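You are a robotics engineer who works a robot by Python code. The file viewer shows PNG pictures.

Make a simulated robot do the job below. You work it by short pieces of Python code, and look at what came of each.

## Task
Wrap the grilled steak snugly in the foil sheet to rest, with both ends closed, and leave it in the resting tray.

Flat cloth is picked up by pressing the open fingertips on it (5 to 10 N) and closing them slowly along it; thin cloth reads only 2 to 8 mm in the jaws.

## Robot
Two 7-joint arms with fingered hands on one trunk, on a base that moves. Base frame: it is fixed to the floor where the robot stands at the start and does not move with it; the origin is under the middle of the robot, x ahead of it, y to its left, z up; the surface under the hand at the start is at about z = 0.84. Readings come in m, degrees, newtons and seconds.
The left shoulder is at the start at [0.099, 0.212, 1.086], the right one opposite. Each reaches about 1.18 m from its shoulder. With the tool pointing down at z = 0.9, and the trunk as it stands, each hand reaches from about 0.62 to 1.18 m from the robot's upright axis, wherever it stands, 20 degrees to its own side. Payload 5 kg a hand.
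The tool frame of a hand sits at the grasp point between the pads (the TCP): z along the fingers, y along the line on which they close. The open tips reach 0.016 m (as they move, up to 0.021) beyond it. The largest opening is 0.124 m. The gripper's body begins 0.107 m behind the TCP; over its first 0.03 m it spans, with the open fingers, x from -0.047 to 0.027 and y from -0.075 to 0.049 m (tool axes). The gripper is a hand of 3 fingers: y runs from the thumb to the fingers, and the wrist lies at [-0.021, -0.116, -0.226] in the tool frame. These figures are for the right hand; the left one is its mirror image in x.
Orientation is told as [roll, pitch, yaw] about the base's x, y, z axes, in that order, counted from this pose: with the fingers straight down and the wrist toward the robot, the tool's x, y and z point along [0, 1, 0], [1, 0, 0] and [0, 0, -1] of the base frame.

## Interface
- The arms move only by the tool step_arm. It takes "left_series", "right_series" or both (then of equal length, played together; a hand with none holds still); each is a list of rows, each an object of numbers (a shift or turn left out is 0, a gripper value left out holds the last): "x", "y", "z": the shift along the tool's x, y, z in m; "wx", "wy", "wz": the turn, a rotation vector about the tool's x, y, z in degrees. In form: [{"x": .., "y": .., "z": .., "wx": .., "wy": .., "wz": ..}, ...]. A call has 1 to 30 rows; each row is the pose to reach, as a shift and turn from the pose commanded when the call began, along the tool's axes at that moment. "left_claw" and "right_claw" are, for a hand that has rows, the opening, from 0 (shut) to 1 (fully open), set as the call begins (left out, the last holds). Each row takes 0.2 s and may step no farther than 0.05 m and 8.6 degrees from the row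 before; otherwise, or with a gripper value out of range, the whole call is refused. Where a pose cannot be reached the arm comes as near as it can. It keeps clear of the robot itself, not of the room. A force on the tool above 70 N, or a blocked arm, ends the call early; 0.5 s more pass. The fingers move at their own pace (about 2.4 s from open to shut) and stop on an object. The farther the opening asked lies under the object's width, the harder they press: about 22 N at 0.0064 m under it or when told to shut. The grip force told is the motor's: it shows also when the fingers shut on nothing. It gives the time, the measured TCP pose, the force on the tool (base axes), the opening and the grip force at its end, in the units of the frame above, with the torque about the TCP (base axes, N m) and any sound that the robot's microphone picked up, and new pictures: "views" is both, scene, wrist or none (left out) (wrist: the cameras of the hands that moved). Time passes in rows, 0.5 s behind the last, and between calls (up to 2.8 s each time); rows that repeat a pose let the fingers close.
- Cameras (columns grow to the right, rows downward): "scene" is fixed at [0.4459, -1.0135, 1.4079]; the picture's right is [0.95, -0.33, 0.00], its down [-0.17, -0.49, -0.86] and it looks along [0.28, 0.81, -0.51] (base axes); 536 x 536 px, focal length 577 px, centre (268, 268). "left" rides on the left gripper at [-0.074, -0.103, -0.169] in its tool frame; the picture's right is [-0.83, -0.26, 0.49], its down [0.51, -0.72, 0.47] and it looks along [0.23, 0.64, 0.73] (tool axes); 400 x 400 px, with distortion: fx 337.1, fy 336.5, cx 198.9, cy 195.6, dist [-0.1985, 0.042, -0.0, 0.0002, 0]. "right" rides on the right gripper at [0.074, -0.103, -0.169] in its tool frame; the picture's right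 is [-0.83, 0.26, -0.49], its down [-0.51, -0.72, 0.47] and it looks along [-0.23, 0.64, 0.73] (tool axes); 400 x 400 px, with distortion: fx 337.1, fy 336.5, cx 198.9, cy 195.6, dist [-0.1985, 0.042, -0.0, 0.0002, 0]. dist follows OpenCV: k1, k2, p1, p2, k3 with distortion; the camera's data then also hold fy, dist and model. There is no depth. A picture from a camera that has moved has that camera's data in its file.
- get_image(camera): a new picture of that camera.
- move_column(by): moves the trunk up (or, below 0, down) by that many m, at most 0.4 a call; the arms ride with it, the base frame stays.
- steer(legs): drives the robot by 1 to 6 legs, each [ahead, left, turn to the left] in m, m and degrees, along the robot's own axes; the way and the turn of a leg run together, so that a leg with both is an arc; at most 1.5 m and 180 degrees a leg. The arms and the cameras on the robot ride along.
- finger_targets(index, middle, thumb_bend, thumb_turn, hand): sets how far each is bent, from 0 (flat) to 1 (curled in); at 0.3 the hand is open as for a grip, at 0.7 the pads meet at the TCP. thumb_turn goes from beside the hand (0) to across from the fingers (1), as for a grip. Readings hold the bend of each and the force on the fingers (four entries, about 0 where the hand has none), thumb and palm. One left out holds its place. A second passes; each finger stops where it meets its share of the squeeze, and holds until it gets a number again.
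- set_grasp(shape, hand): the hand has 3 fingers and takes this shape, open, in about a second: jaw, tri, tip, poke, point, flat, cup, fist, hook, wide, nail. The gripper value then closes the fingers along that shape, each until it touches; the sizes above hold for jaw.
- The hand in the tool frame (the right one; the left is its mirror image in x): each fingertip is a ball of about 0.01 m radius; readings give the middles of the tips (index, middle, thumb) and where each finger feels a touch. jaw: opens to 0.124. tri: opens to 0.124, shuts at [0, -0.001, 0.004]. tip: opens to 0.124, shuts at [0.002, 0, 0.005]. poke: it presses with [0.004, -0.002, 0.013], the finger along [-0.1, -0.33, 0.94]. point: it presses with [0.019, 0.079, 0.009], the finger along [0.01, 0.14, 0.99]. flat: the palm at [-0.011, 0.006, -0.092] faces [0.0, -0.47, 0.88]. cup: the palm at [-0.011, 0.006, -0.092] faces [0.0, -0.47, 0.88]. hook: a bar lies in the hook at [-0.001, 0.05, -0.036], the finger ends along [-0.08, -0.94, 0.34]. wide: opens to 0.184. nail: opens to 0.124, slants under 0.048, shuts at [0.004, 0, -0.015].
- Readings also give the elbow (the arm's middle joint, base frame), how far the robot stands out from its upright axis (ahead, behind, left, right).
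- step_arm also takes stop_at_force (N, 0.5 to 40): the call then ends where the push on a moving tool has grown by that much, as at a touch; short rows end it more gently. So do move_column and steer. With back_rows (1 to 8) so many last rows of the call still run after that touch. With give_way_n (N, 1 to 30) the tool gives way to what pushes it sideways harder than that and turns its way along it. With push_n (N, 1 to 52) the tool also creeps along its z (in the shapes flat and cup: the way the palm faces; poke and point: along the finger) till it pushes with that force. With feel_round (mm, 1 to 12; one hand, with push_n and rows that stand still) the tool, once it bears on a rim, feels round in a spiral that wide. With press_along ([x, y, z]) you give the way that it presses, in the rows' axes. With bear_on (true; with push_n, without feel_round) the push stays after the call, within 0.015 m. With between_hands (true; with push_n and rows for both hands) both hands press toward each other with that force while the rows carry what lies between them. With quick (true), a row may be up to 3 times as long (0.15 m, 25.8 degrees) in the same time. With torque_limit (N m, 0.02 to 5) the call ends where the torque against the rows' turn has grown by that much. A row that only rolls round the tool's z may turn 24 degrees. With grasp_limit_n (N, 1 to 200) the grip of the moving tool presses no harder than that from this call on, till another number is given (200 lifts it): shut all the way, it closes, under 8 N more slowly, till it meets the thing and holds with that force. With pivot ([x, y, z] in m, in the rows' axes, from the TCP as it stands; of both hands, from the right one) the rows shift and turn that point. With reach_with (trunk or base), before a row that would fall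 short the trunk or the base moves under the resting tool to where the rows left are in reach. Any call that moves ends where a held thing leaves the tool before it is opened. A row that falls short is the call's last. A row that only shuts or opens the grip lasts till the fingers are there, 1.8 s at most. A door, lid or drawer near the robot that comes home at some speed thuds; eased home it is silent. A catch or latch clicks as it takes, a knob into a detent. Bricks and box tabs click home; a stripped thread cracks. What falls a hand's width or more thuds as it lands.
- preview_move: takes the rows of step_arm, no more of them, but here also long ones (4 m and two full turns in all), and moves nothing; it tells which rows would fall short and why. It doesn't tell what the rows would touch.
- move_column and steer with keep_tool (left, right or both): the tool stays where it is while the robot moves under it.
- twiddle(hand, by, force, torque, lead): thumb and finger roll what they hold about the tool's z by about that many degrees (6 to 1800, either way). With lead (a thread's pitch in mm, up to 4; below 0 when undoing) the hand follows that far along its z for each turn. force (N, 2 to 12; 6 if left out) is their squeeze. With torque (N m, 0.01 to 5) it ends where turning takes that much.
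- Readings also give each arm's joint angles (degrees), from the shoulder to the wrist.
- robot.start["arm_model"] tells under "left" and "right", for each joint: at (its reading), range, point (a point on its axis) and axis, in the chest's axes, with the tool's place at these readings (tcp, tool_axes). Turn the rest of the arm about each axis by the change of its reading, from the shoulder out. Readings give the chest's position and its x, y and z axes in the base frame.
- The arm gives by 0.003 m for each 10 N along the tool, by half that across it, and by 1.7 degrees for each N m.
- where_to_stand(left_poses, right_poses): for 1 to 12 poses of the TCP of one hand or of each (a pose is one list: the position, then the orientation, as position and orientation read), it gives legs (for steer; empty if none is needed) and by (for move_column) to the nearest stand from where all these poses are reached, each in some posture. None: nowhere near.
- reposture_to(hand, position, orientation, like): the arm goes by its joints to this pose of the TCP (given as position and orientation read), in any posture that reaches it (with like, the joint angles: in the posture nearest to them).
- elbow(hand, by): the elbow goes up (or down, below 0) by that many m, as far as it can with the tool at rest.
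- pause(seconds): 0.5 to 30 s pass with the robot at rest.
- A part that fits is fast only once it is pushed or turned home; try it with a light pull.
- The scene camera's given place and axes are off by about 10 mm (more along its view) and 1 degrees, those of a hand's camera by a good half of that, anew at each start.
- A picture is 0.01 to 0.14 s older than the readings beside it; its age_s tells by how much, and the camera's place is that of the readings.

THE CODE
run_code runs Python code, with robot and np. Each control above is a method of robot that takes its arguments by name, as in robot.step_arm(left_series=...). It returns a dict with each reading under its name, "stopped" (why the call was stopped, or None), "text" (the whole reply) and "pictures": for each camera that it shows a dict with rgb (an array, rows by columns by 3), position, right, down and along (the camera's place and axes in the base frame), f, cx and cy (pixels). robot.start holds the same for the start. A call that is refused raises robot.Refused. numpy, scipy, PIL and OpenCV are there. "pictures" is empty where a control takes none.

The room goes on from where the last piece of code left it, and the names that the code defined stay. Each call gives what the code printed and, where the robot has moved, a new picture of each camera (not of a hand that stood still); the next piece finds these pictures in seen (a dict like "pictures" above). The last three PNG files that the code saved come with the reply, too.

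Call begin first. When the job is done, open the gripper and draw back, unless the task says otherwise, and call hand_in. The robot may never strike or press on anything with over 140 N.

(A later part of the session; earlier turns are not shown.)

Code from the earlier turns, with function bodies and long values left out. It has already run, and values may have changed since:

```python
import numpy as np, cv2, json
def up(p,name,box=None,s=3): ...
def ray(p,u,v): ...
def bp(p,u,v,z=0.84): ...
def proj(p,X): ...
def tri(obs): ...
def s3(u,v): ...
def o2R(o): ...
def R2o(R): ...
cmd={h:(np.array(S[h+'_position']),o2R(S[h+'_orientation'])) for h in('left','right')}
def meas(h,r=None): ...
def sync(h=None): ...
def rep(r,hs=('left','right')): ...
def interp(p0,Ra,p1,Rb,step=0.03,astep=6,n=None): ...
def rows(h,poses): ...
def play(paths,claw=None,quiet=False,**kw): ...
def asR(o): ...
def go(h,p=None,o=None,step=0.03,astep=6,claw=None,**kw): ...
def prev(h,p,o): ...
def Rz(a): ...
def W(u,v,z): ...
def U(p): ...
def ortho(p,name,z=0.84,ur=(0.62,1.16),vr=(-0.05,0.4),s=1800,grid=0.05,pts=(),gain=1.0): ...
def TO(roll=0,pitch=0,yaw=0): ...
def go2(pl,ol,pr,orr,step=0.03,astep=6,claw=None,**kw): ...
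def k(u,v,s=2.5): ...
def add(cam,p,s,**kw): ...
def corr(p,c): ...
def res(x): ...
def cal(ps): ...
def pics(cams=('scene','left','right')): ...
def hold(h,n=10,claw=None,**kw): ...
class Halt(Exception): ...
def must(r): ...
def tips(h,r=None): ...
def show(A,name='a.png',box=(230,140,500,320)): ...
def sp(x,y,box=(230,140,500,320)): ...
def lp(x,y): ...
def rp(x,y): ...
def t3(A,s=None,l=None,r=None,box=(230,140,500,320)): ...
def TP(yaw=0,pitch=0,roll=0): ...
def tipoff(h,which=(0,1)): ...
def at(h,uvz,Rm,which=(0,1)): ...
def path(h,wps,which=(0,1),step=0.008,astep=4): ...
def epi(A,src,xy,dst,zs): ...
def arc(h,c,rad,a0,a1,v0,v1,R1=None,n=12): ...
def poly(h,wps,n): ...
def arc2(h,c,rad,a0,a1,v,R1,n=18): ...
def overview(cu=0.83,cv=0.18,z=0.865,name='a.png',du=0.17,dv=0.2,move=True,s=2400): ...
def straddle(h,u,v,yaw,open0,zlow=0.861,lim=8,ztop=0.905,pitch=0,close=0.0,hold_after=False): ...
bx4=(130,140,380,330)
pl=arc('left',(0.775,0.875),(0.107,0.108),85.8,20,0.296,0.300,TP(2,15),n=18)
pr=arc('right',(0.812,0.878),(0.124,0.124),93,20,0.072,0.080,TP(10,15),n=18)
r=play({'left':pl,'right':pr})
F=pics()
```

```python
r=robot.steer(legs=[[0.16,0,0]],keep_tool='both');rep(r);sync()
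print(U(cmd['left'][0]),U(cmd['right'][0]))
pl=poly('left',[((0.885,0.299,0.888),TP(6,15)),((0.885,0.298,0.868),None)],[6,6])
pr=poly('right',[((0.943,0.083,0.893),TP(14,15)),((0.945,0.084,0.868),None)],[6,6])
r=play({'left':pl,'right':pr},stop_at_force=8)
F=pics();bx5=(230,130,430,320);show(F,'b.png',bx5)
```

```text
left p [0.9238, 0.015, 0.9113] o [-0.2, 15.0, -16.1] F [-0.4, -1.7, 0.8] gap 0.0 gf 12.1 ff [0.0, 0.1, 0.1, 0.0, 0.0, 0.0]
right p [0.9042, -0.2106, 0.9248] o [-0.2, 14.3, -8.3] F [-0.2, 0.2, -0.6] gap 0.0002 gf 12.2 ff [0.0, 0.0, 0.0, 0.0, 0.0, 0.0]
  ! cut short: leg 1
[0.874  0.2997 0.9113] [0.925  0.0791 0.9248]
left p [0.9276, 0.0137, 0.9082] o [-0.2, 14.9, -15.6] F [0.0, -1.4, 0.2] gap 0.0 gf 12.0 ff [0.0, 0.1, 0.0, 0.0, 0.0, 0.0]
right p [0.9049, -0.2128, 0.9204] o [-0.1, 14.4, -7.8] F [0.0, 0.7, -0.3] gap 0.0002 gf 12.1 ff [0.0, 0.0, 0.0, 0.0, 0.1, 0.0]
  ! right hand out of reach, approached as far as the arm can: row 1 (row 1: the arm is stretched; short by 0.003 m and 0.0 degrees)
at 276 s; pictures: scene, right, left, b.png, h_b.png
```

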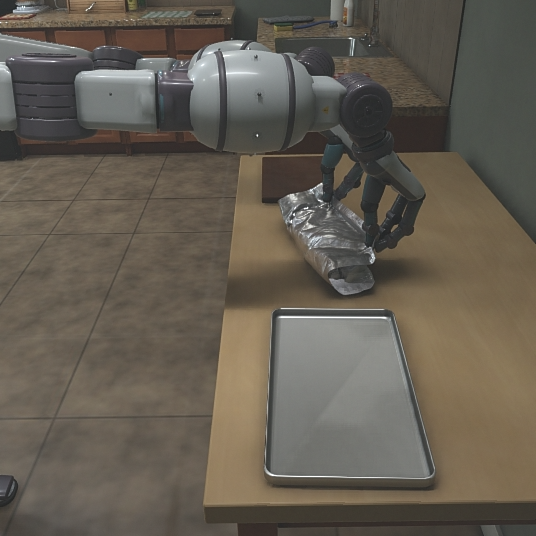

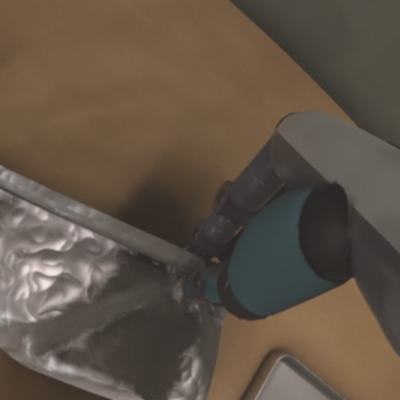

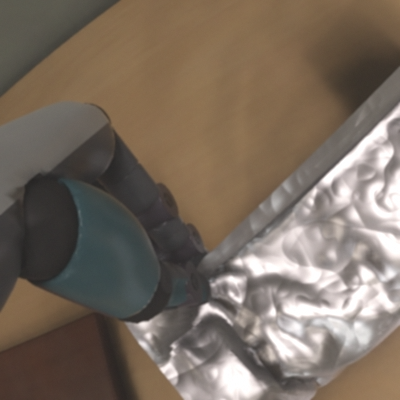

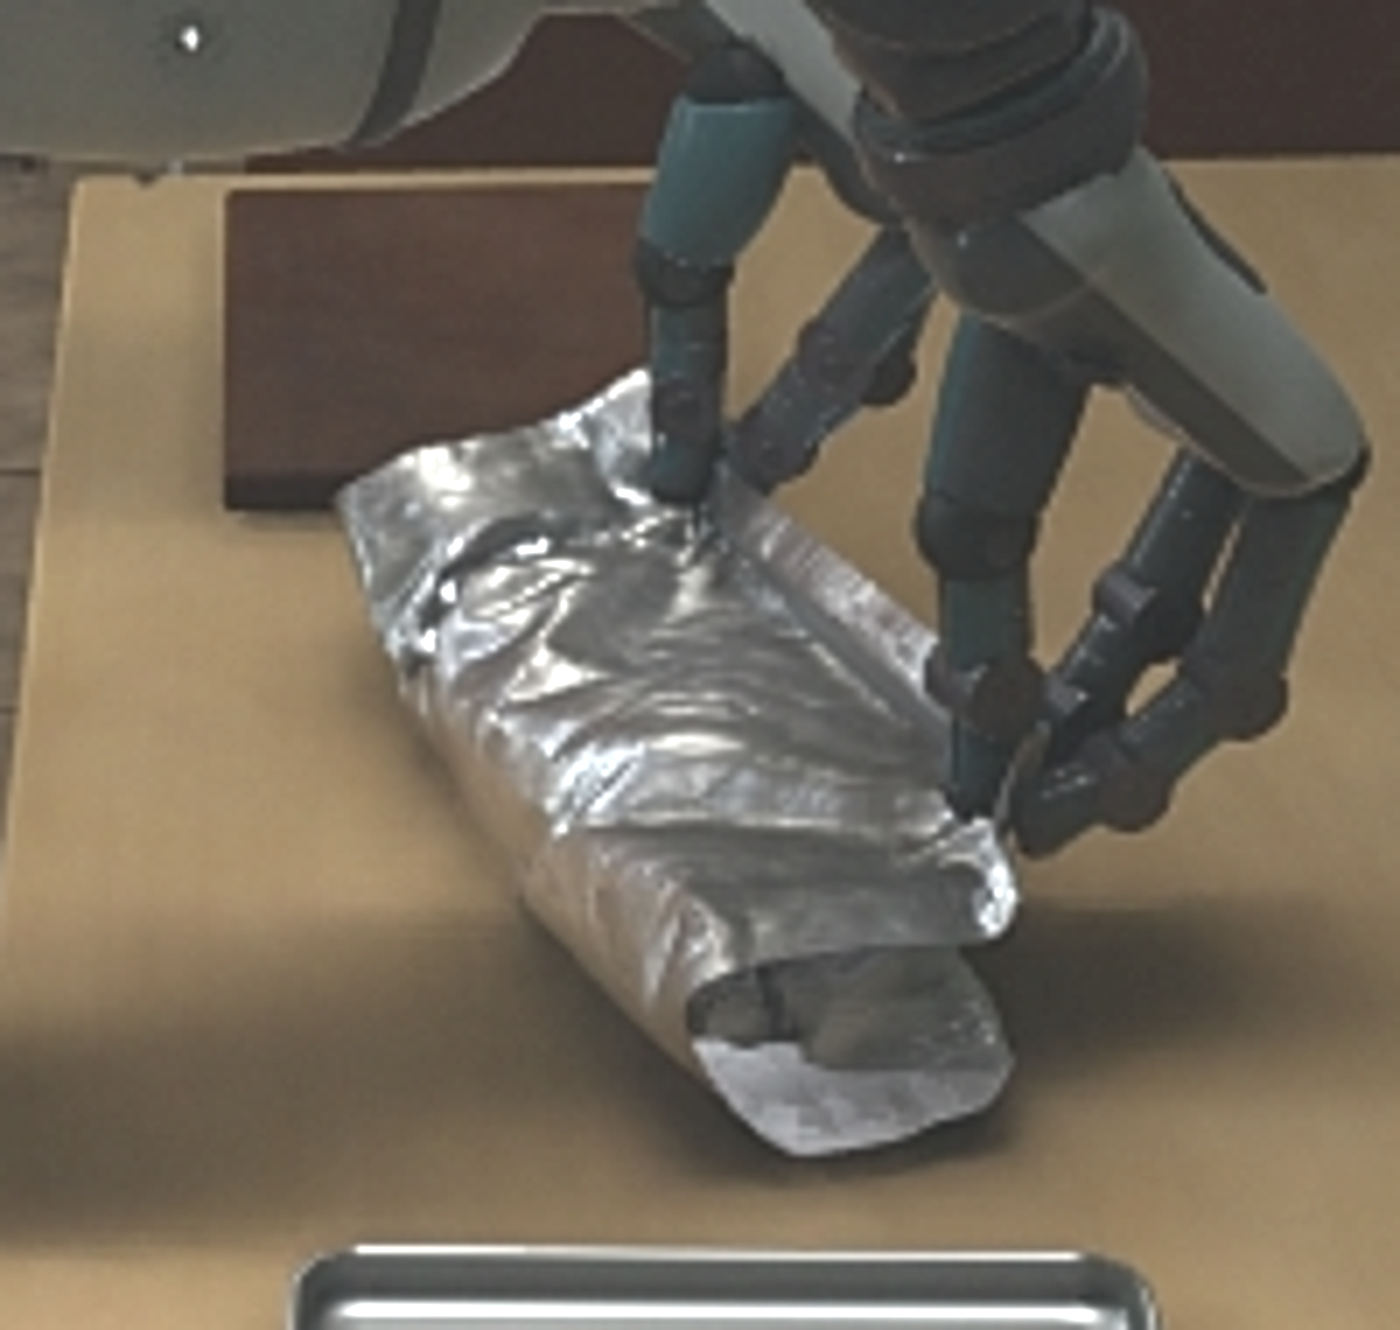

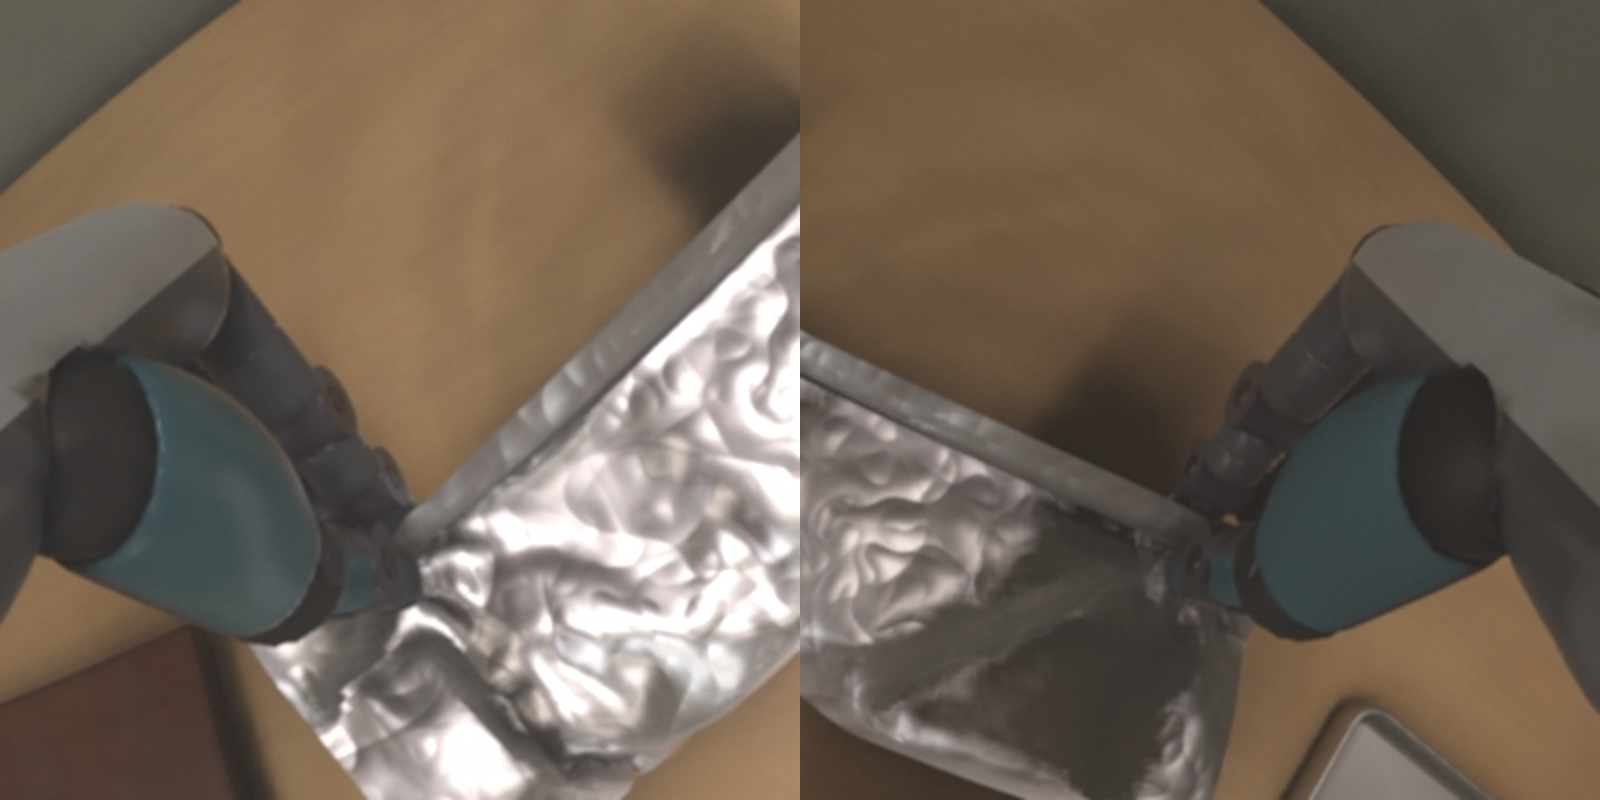

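```python
sync()
r=go('right',cmd['right'][0],TP(10,3),astep=3);print(r['right_joint angles'])
r=robot.steer(legs=[[0.16,0,0]],keep_tool='both');rep(r);sync()
print(U([*r['robot x, y, heading'][:2],0]),U(cmd['left'][0]),U(cmd['right'][0]),r['right_joint angles'])
```

```text
right p [0.9058, -0.2108, 0.9207] o [-0.2, 2.8, -7.9] F [0.0, 0.5, 0.5] gap 0.0002 gf 12.4 ff [0.1, 0.1, 0.0, 0.1, 0.0, 0.0]
[116.6, 17.9, -100.4, 45.8, 83.5, -49.3, 23.3]
left p [0.9262, 0.0156, 0.9078] o [-0.2, 14.9, -15.5] F [-1.1, -0.5, -1.1] gap 0.0 gf 12.5 ff [0.0, 0.1, 0.1, 0.0, 0.0, 0.1]
right p [0.9036, -0.2079, 0.9201] o [-0.1, 2.8, -7.9] F [0.6, -0.1, 0.5] gap 0.0002 gf 11.4 ff [0.0, 0.0, 0.1, 0.0, 0.0, 0.0]
[0.0413 0.1892 0.    ] [0.876  0.301  0.9078] [0.9236 0.0815 0.9201] [123.5, 35.6, -107.5, 87.2, 67.6, -52.1, 53.0]
at 282 s; pictures: scene, right
```

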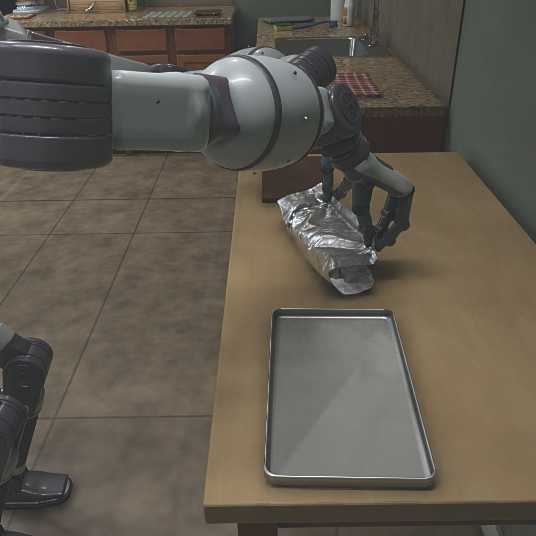

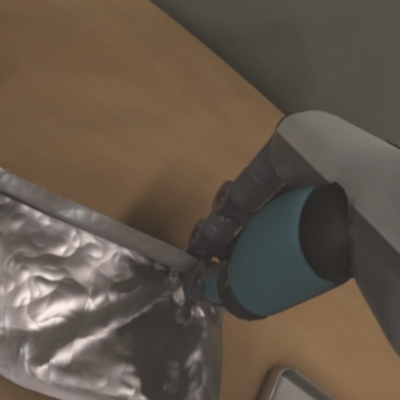

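```python
pl=poly('left',[((0.888,0.300,0.888),TP(6,15)),((0.890,0.299,0.868),None)],[6,6])
pr=poly('right',[((0.945,0.087,0.893),TP(14,15)),((0.950,0.088,0.868),None)],[6,6])
r=play({'left':pl,'right':pr},stop_at_force=8)
F=pics();show(F,'b.png',bx5)
```

```text
left p [0.9398, 0.0092, 0.8687] o [-0.4, 15.0, -12.4] F [0.0, -1.1, 0.6] gap 0.0 gf 12.3 ff [0.1, 0.0, 0.0, 0.0, 0.0, 0.0]
right p [0.9319, -0.2101, 0.8696] o [0.0, 15.0, -3.8] F [0.1, -0.3, 0.3] gap 0.0002 gf 11.9 ff [0.0, 0.1, 0.1, 0.0, 0.0, 0.0]
at 286 s; pictures: scene, right, left, b.png, h_b.png
```

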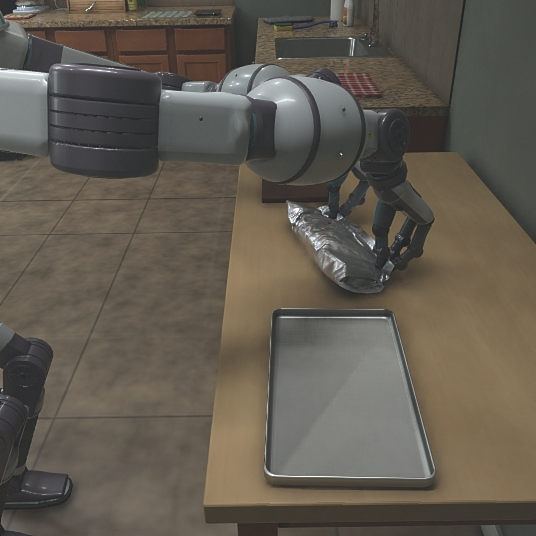

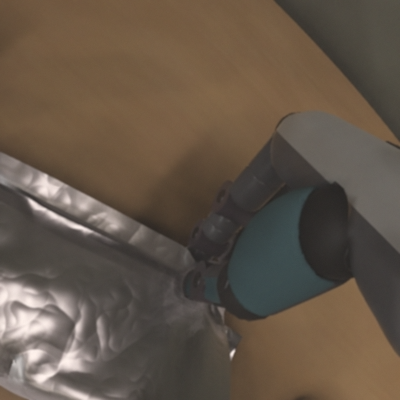

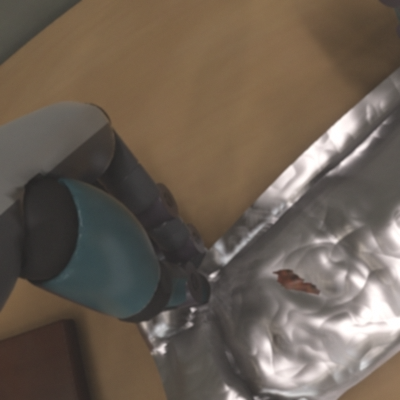

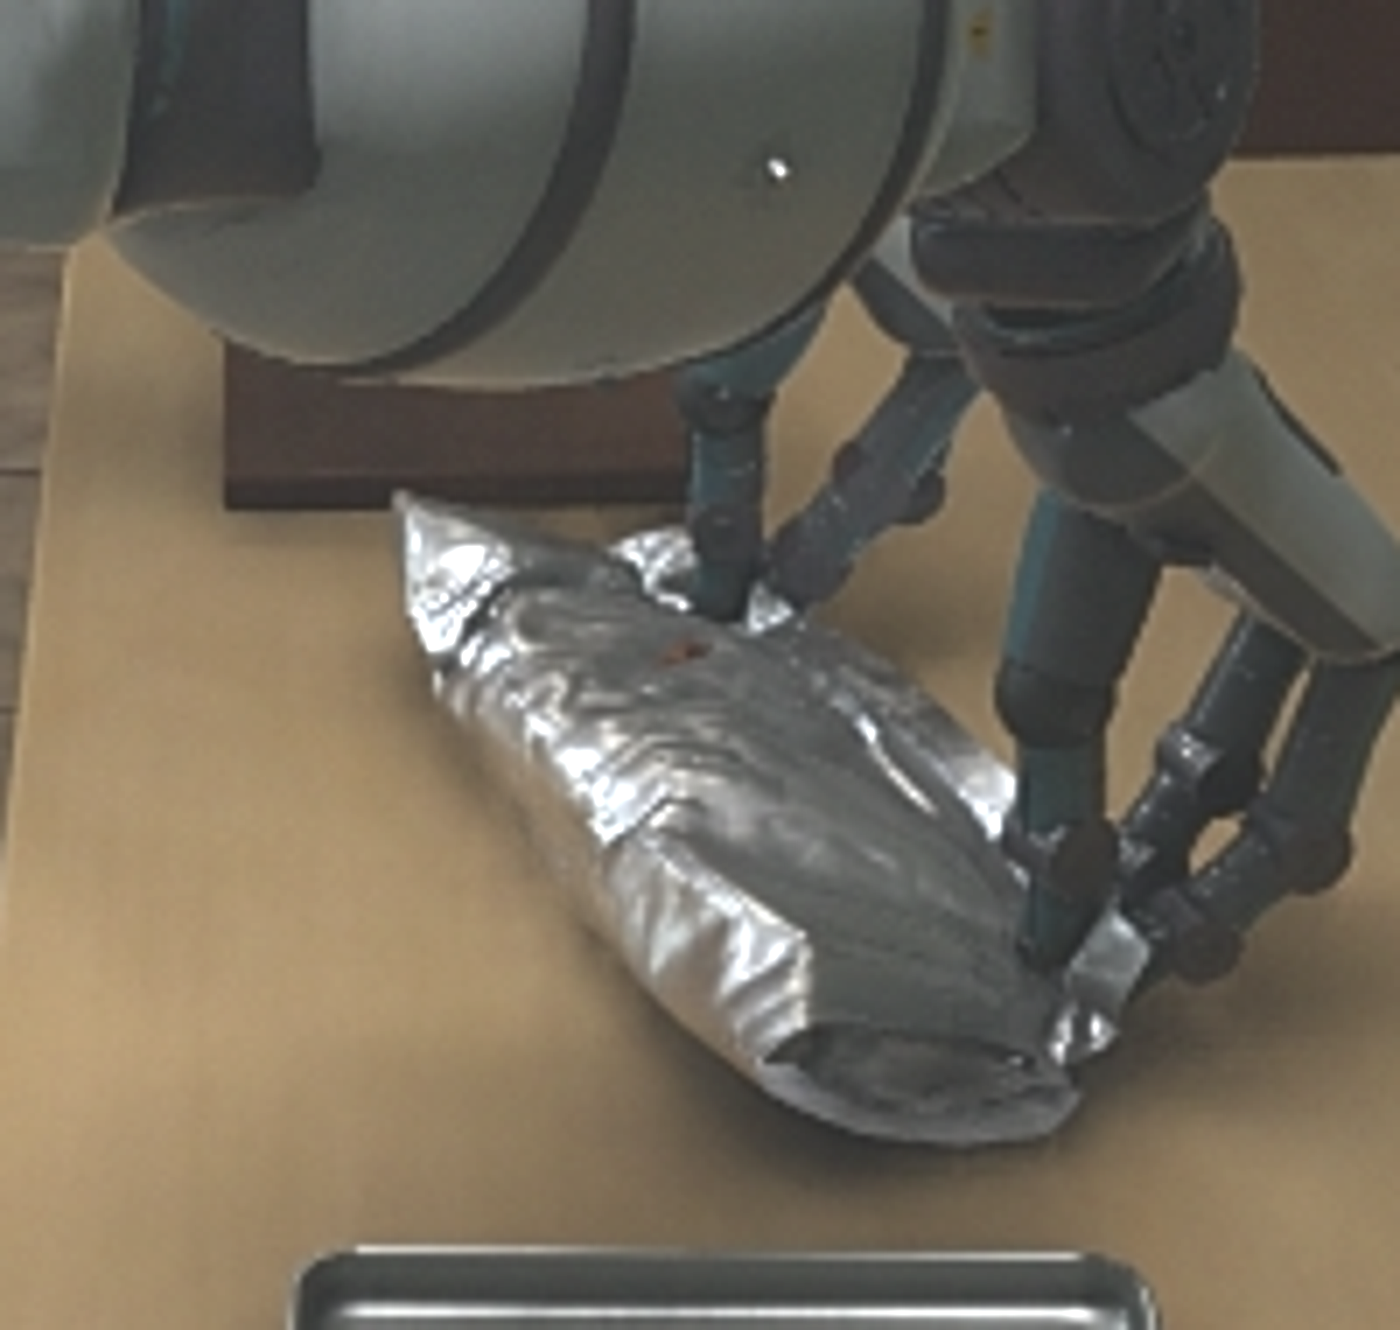

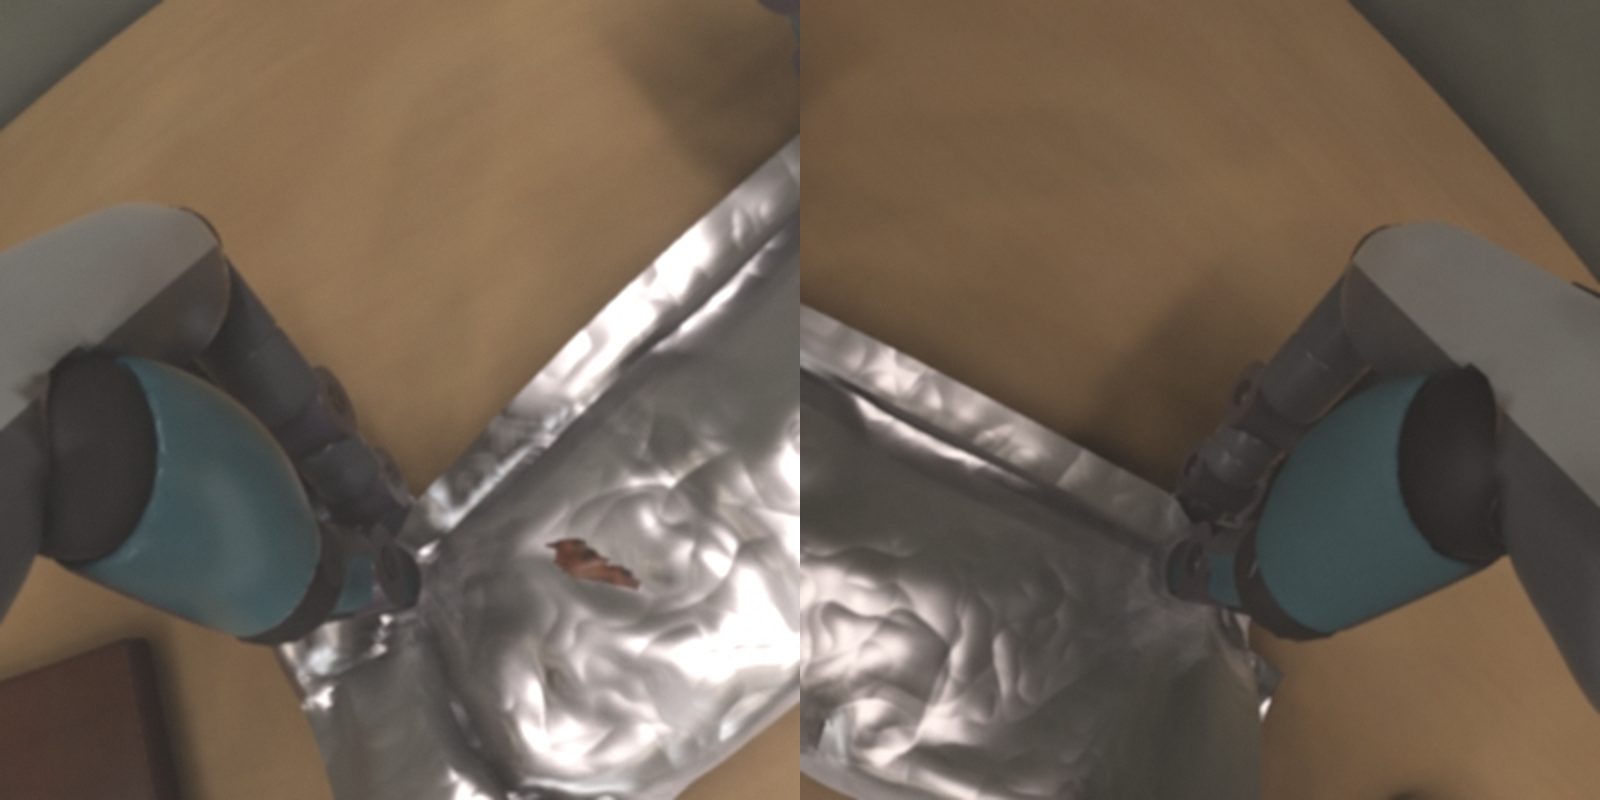

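```python
pl=poly('left',[((0.896,0.300,0.869),None)],[4]);pr=poly('right',[((0.957,0.090,0.869),None)],[4])
r=play({'left':pl,'right':pr},claw={'left':0.24,'right':0.24},quiet=True)
pl=poly('left',[((0.910,0.302,0.92),None)],[8]);pr=poly('right',[((0.972,0.090,0.92),None)],[8])
r=play({'left':pl,'right':pr})
F=overview(0.88,0.18,z=0.868,du=0.13)
show(F,'b.png',bx5)
```

```text
left p [0.9586, 0.0059, 0.9198] o [-0.4, 15.0, -12.4] F [0.2, 0.6, -0.3] gap 0.0307 gf 0.1 ff [0.0, 0.1, 0.0, 0.0, 0.0, 0.0]
right p [0.952, -0.2148, 0.9217] o [0.0, 15.0, -3.8] F [-0.1, -0.5, 0.6] gap 0.0318 gf 0.1 ff [0.0, 0.0, 0.1, 0.0, 0.0, 0.0]
at 291 s; pictures: scene, right, left, a.png, b.png, h_b.png
```

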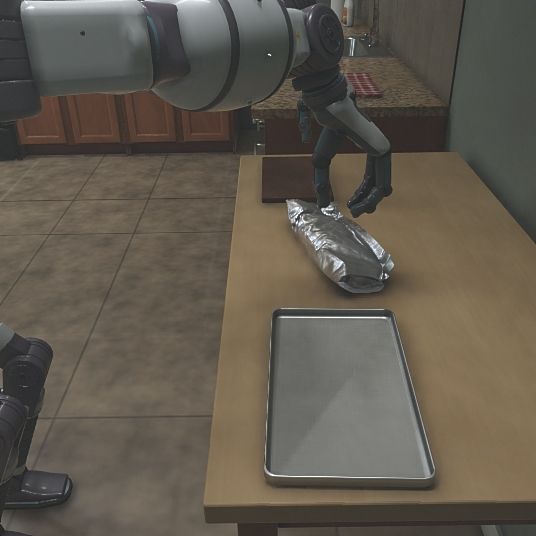

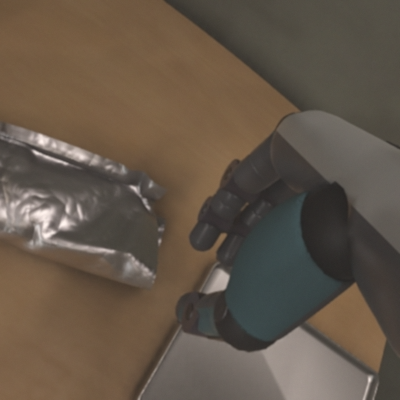

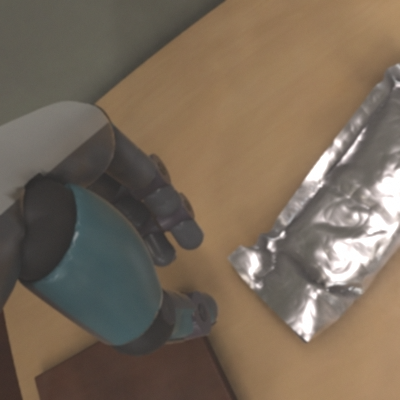

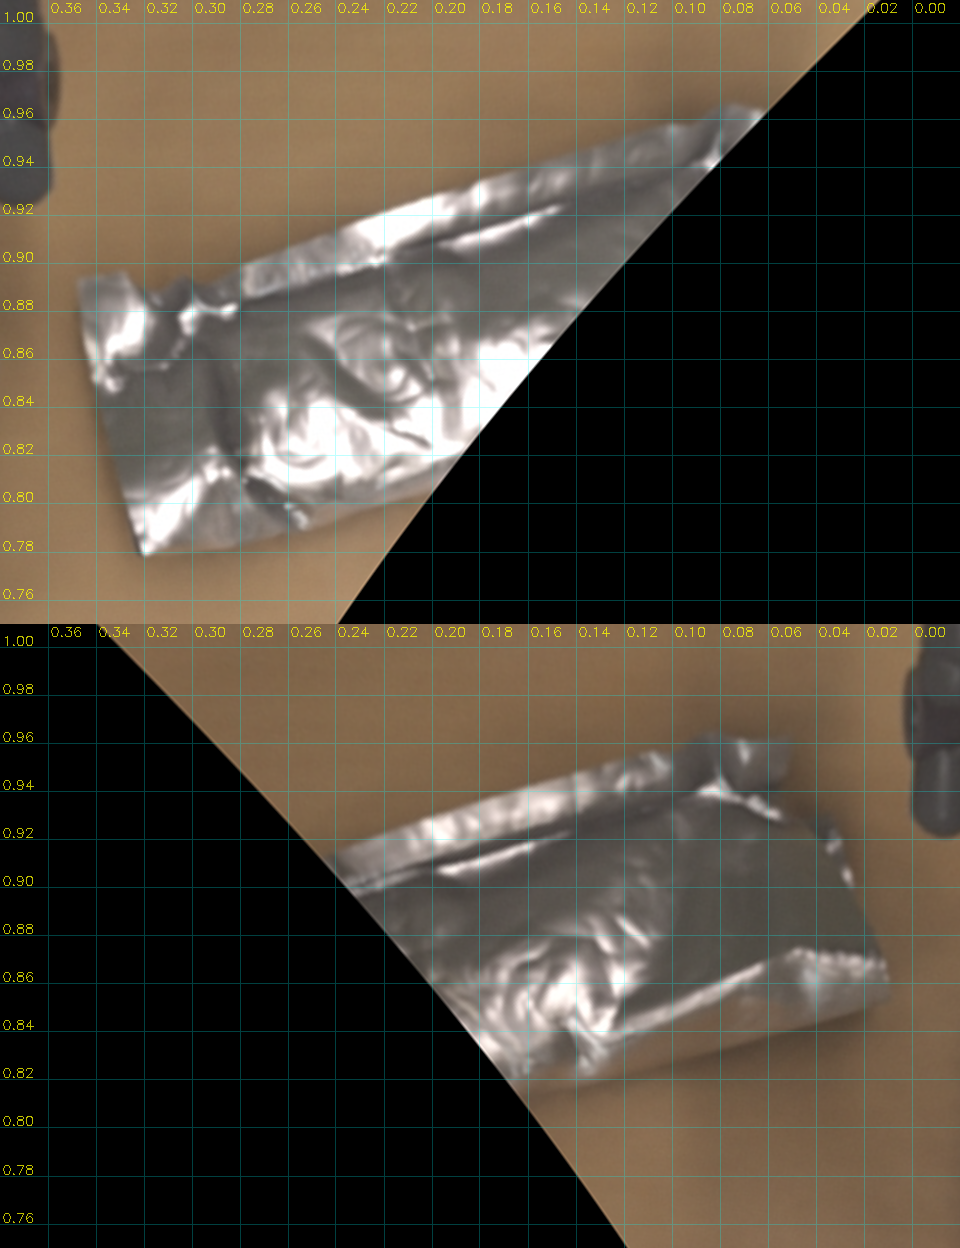

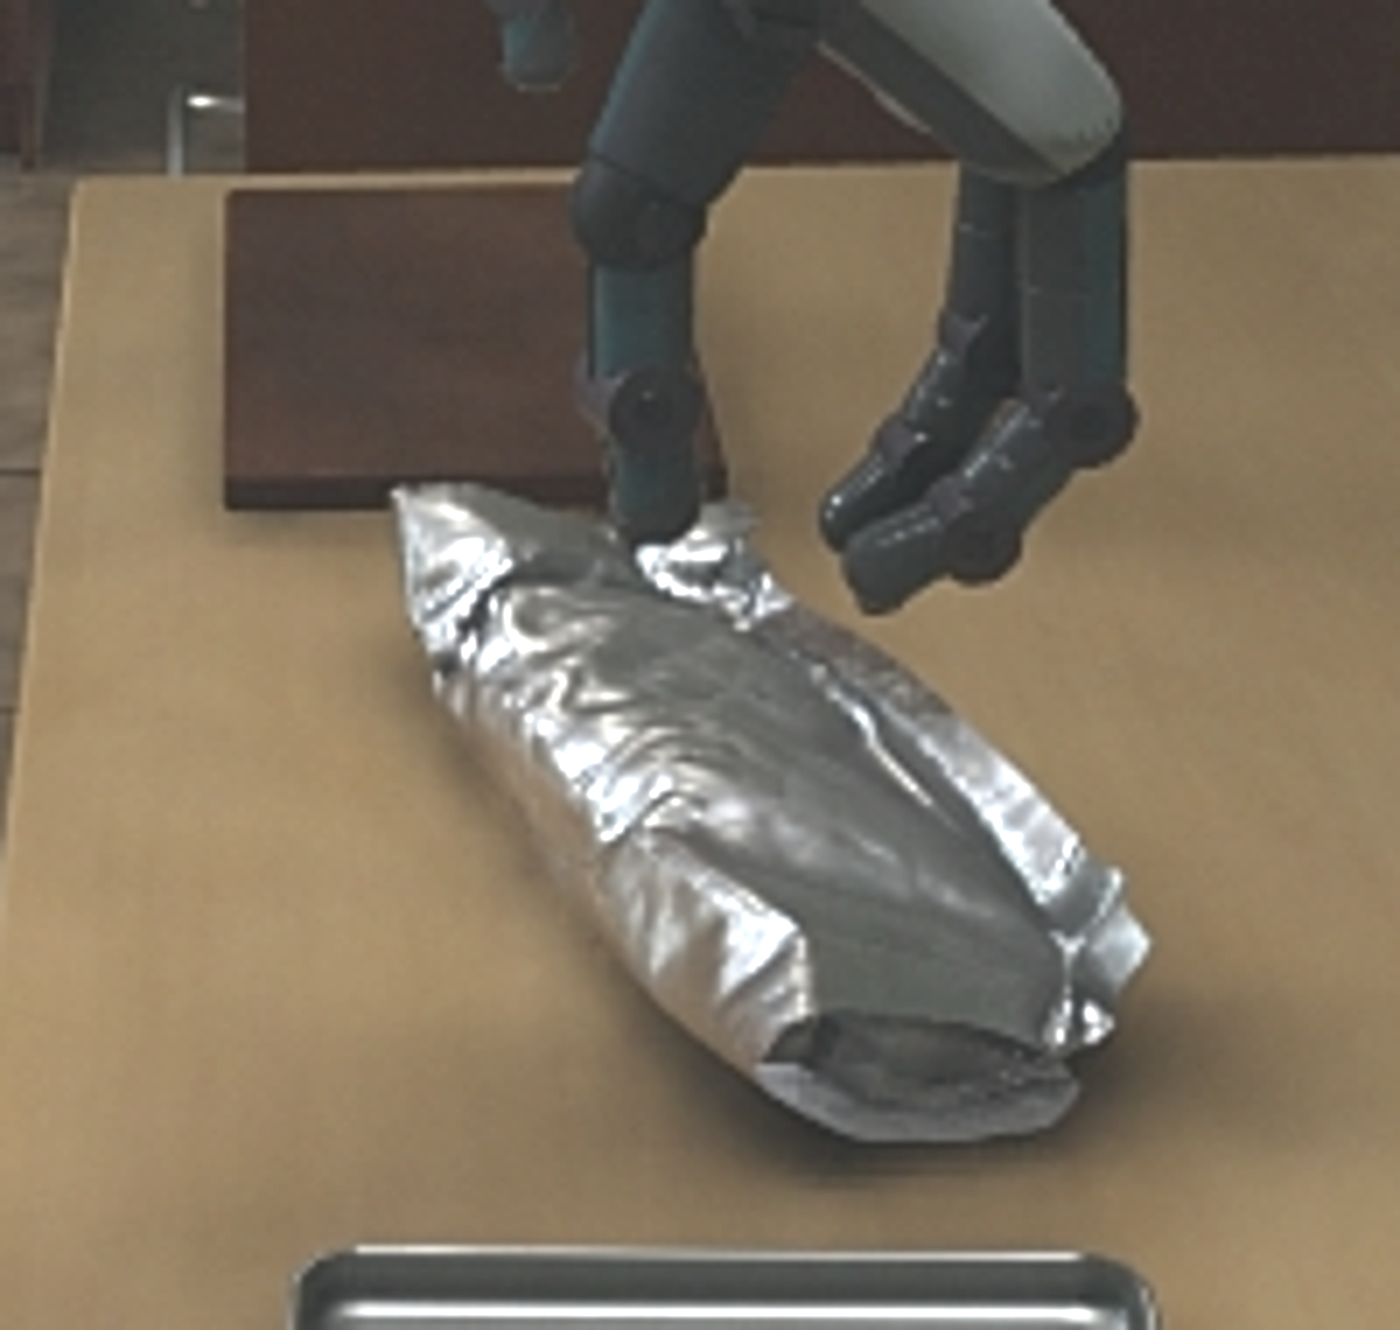

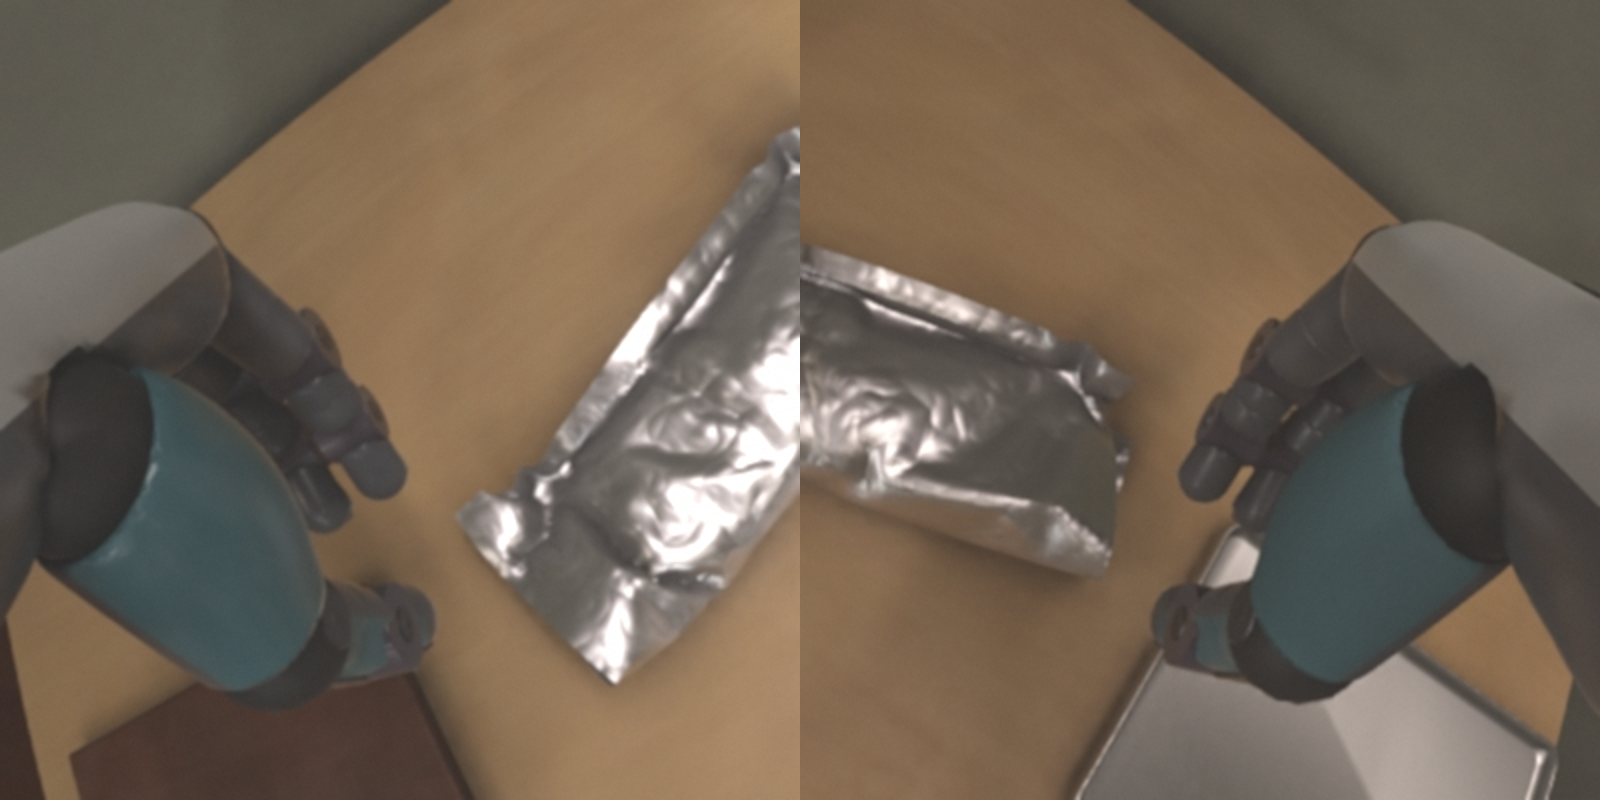

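```python
PF={'H':np.array([0.836,0.283]),'a':15.0}
def loc(s,n,z=None):
    a=np.radians(PF['a']);q=PF['H']+s*np.array([np.sin(a),-np.cos(a)])+n*np.array([np.cos(a),np.sin(a)])
    return q if z is None else np.r_[q,z]
r=must(go('right',W(0.84,-0.08,1.0),TP(40,0),quiet=True))
r=straddle('left',*loc(0.045,-0.005),15,0.86,zlow=0.862,lim=8,ztop=0.915)
r=straddle('left',*loc(0.095,-0.002),15,0.88,zlow=0.862,lim=8,ztop=0.915,close=0.58,hold_after=True)
F=pics();show(F,'b.png',bx5)
```

```text
left p [0.8753, -0.0324, 0.8611] o [0.0, 0.0, -3.3] F [0.7, 0.6, -0.8] gap 0.0795 gf 8.1 ff [0.4, 0.2, 0.0, 0.0, 0.8, 0.0]
[0.8903 0.2442 0.8839 0.2676 0.7905 0.2259]
left p [0.8752, -0.0837, 0.8609] o [0.0, 0.1, -3.2] F [0.0, 0.6, -0.5] gap 0.0777 gf 8.1 ff [0.3, 0.3, 0.1, 0.0, 1.0, 0.0]
[0.9049 0.1937 0.9015 0.2194 0.8087 0.1775]
at 311 s; pictures: scene, right, left, b.png, h_b.png
```

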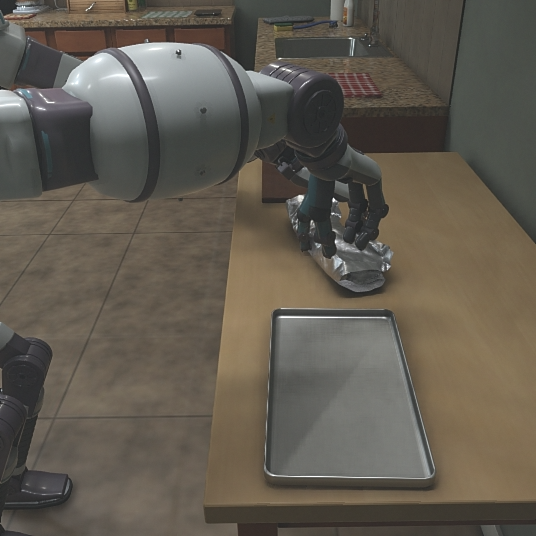

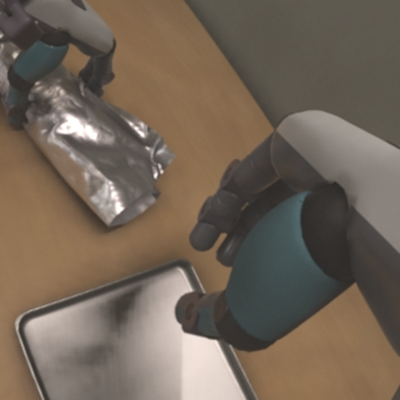

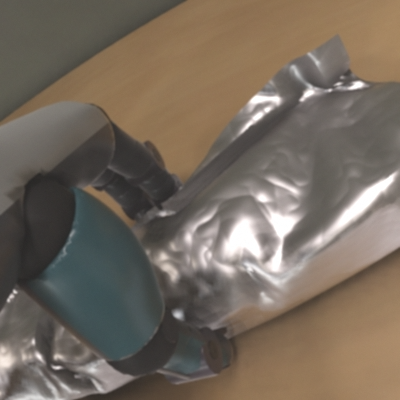

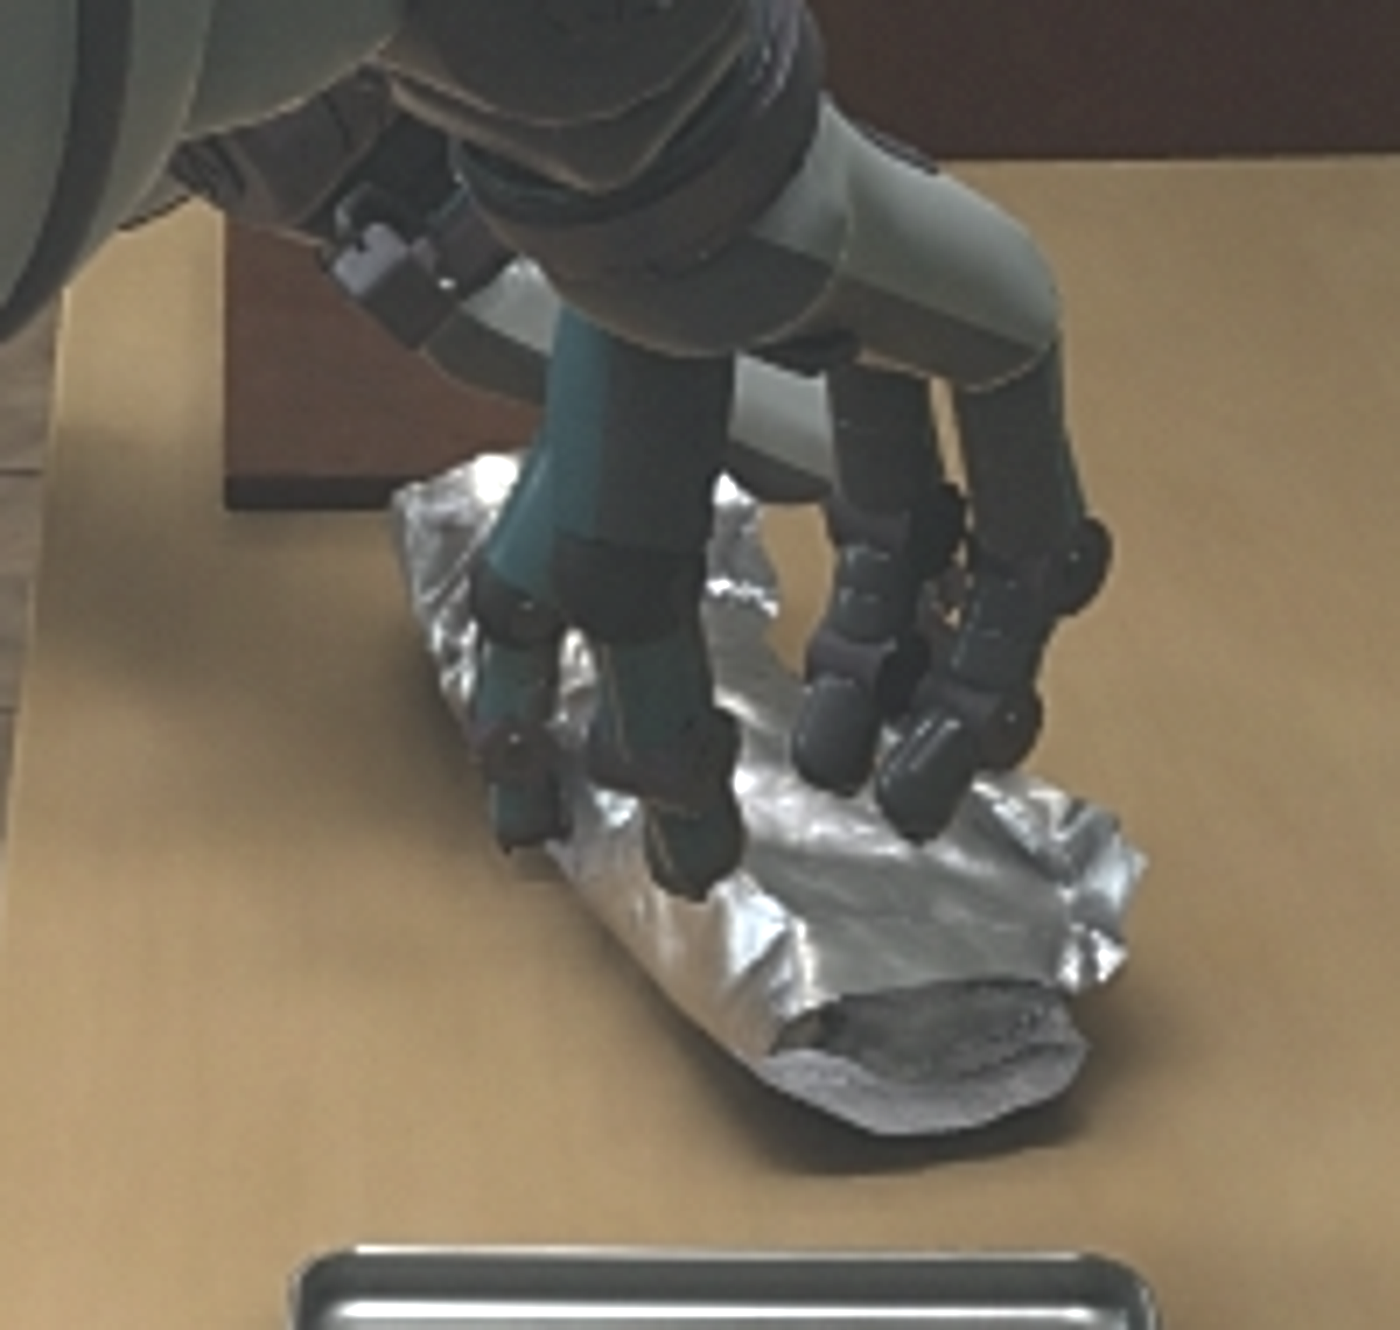

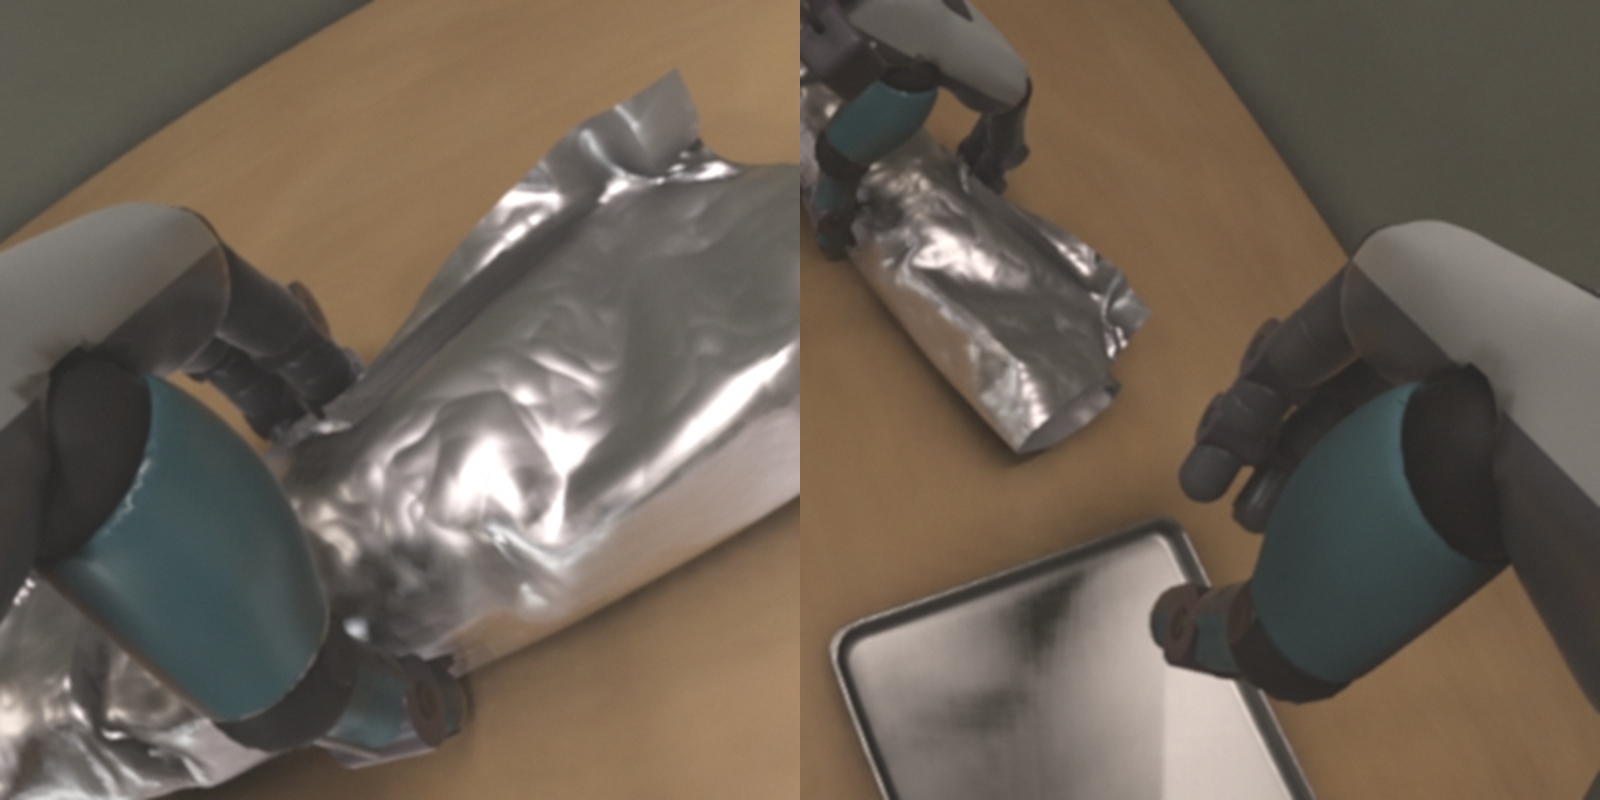

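```python
hold('left',4,claw=0.88,quiet=True);go('left',cmd['left'][0]+[0,0,0.06],step=0.008,quiet=True)
r=straddle('left',*loc(0.135,-0.002),15,0.88,zlow=0.862,lim=20,ztop=0.92,close=0.52)
r=straddle('left',*loc(0.175,0.0),15,0.88,zlow=0.862,lim=20,ztop=0.92,close=0.38,hold_after=True)
F=pics();show(F,'b.png',bx5)
```

```text
left p [0.8751, -0.1239, 0.8626] o [0.0, 0.2, -3.2] F [2.1, 0.4, 1.1] gap 0.0661 gf 5.5 ff [0.3, 0.4, 0.0, 0.1, 0.7, 0.0]
[0.9134 0.1544 0.9098 0.1805 0.8284 0.1408]
left p [0.8737, -0.1644, 0.8619] o [0.0, 0.1, -3.3] F [0.5, -0.6, 0.7] gap 0.0455 gf 1.9 ff [0.1, 0.6, 0.1, 0.0, 1.1, 0.0]
[0.9134 0.1117 0.9092 0.1363 0.8451 0.1038]
at 332 s; pictures: scene, left, b.png, h_b.png
```

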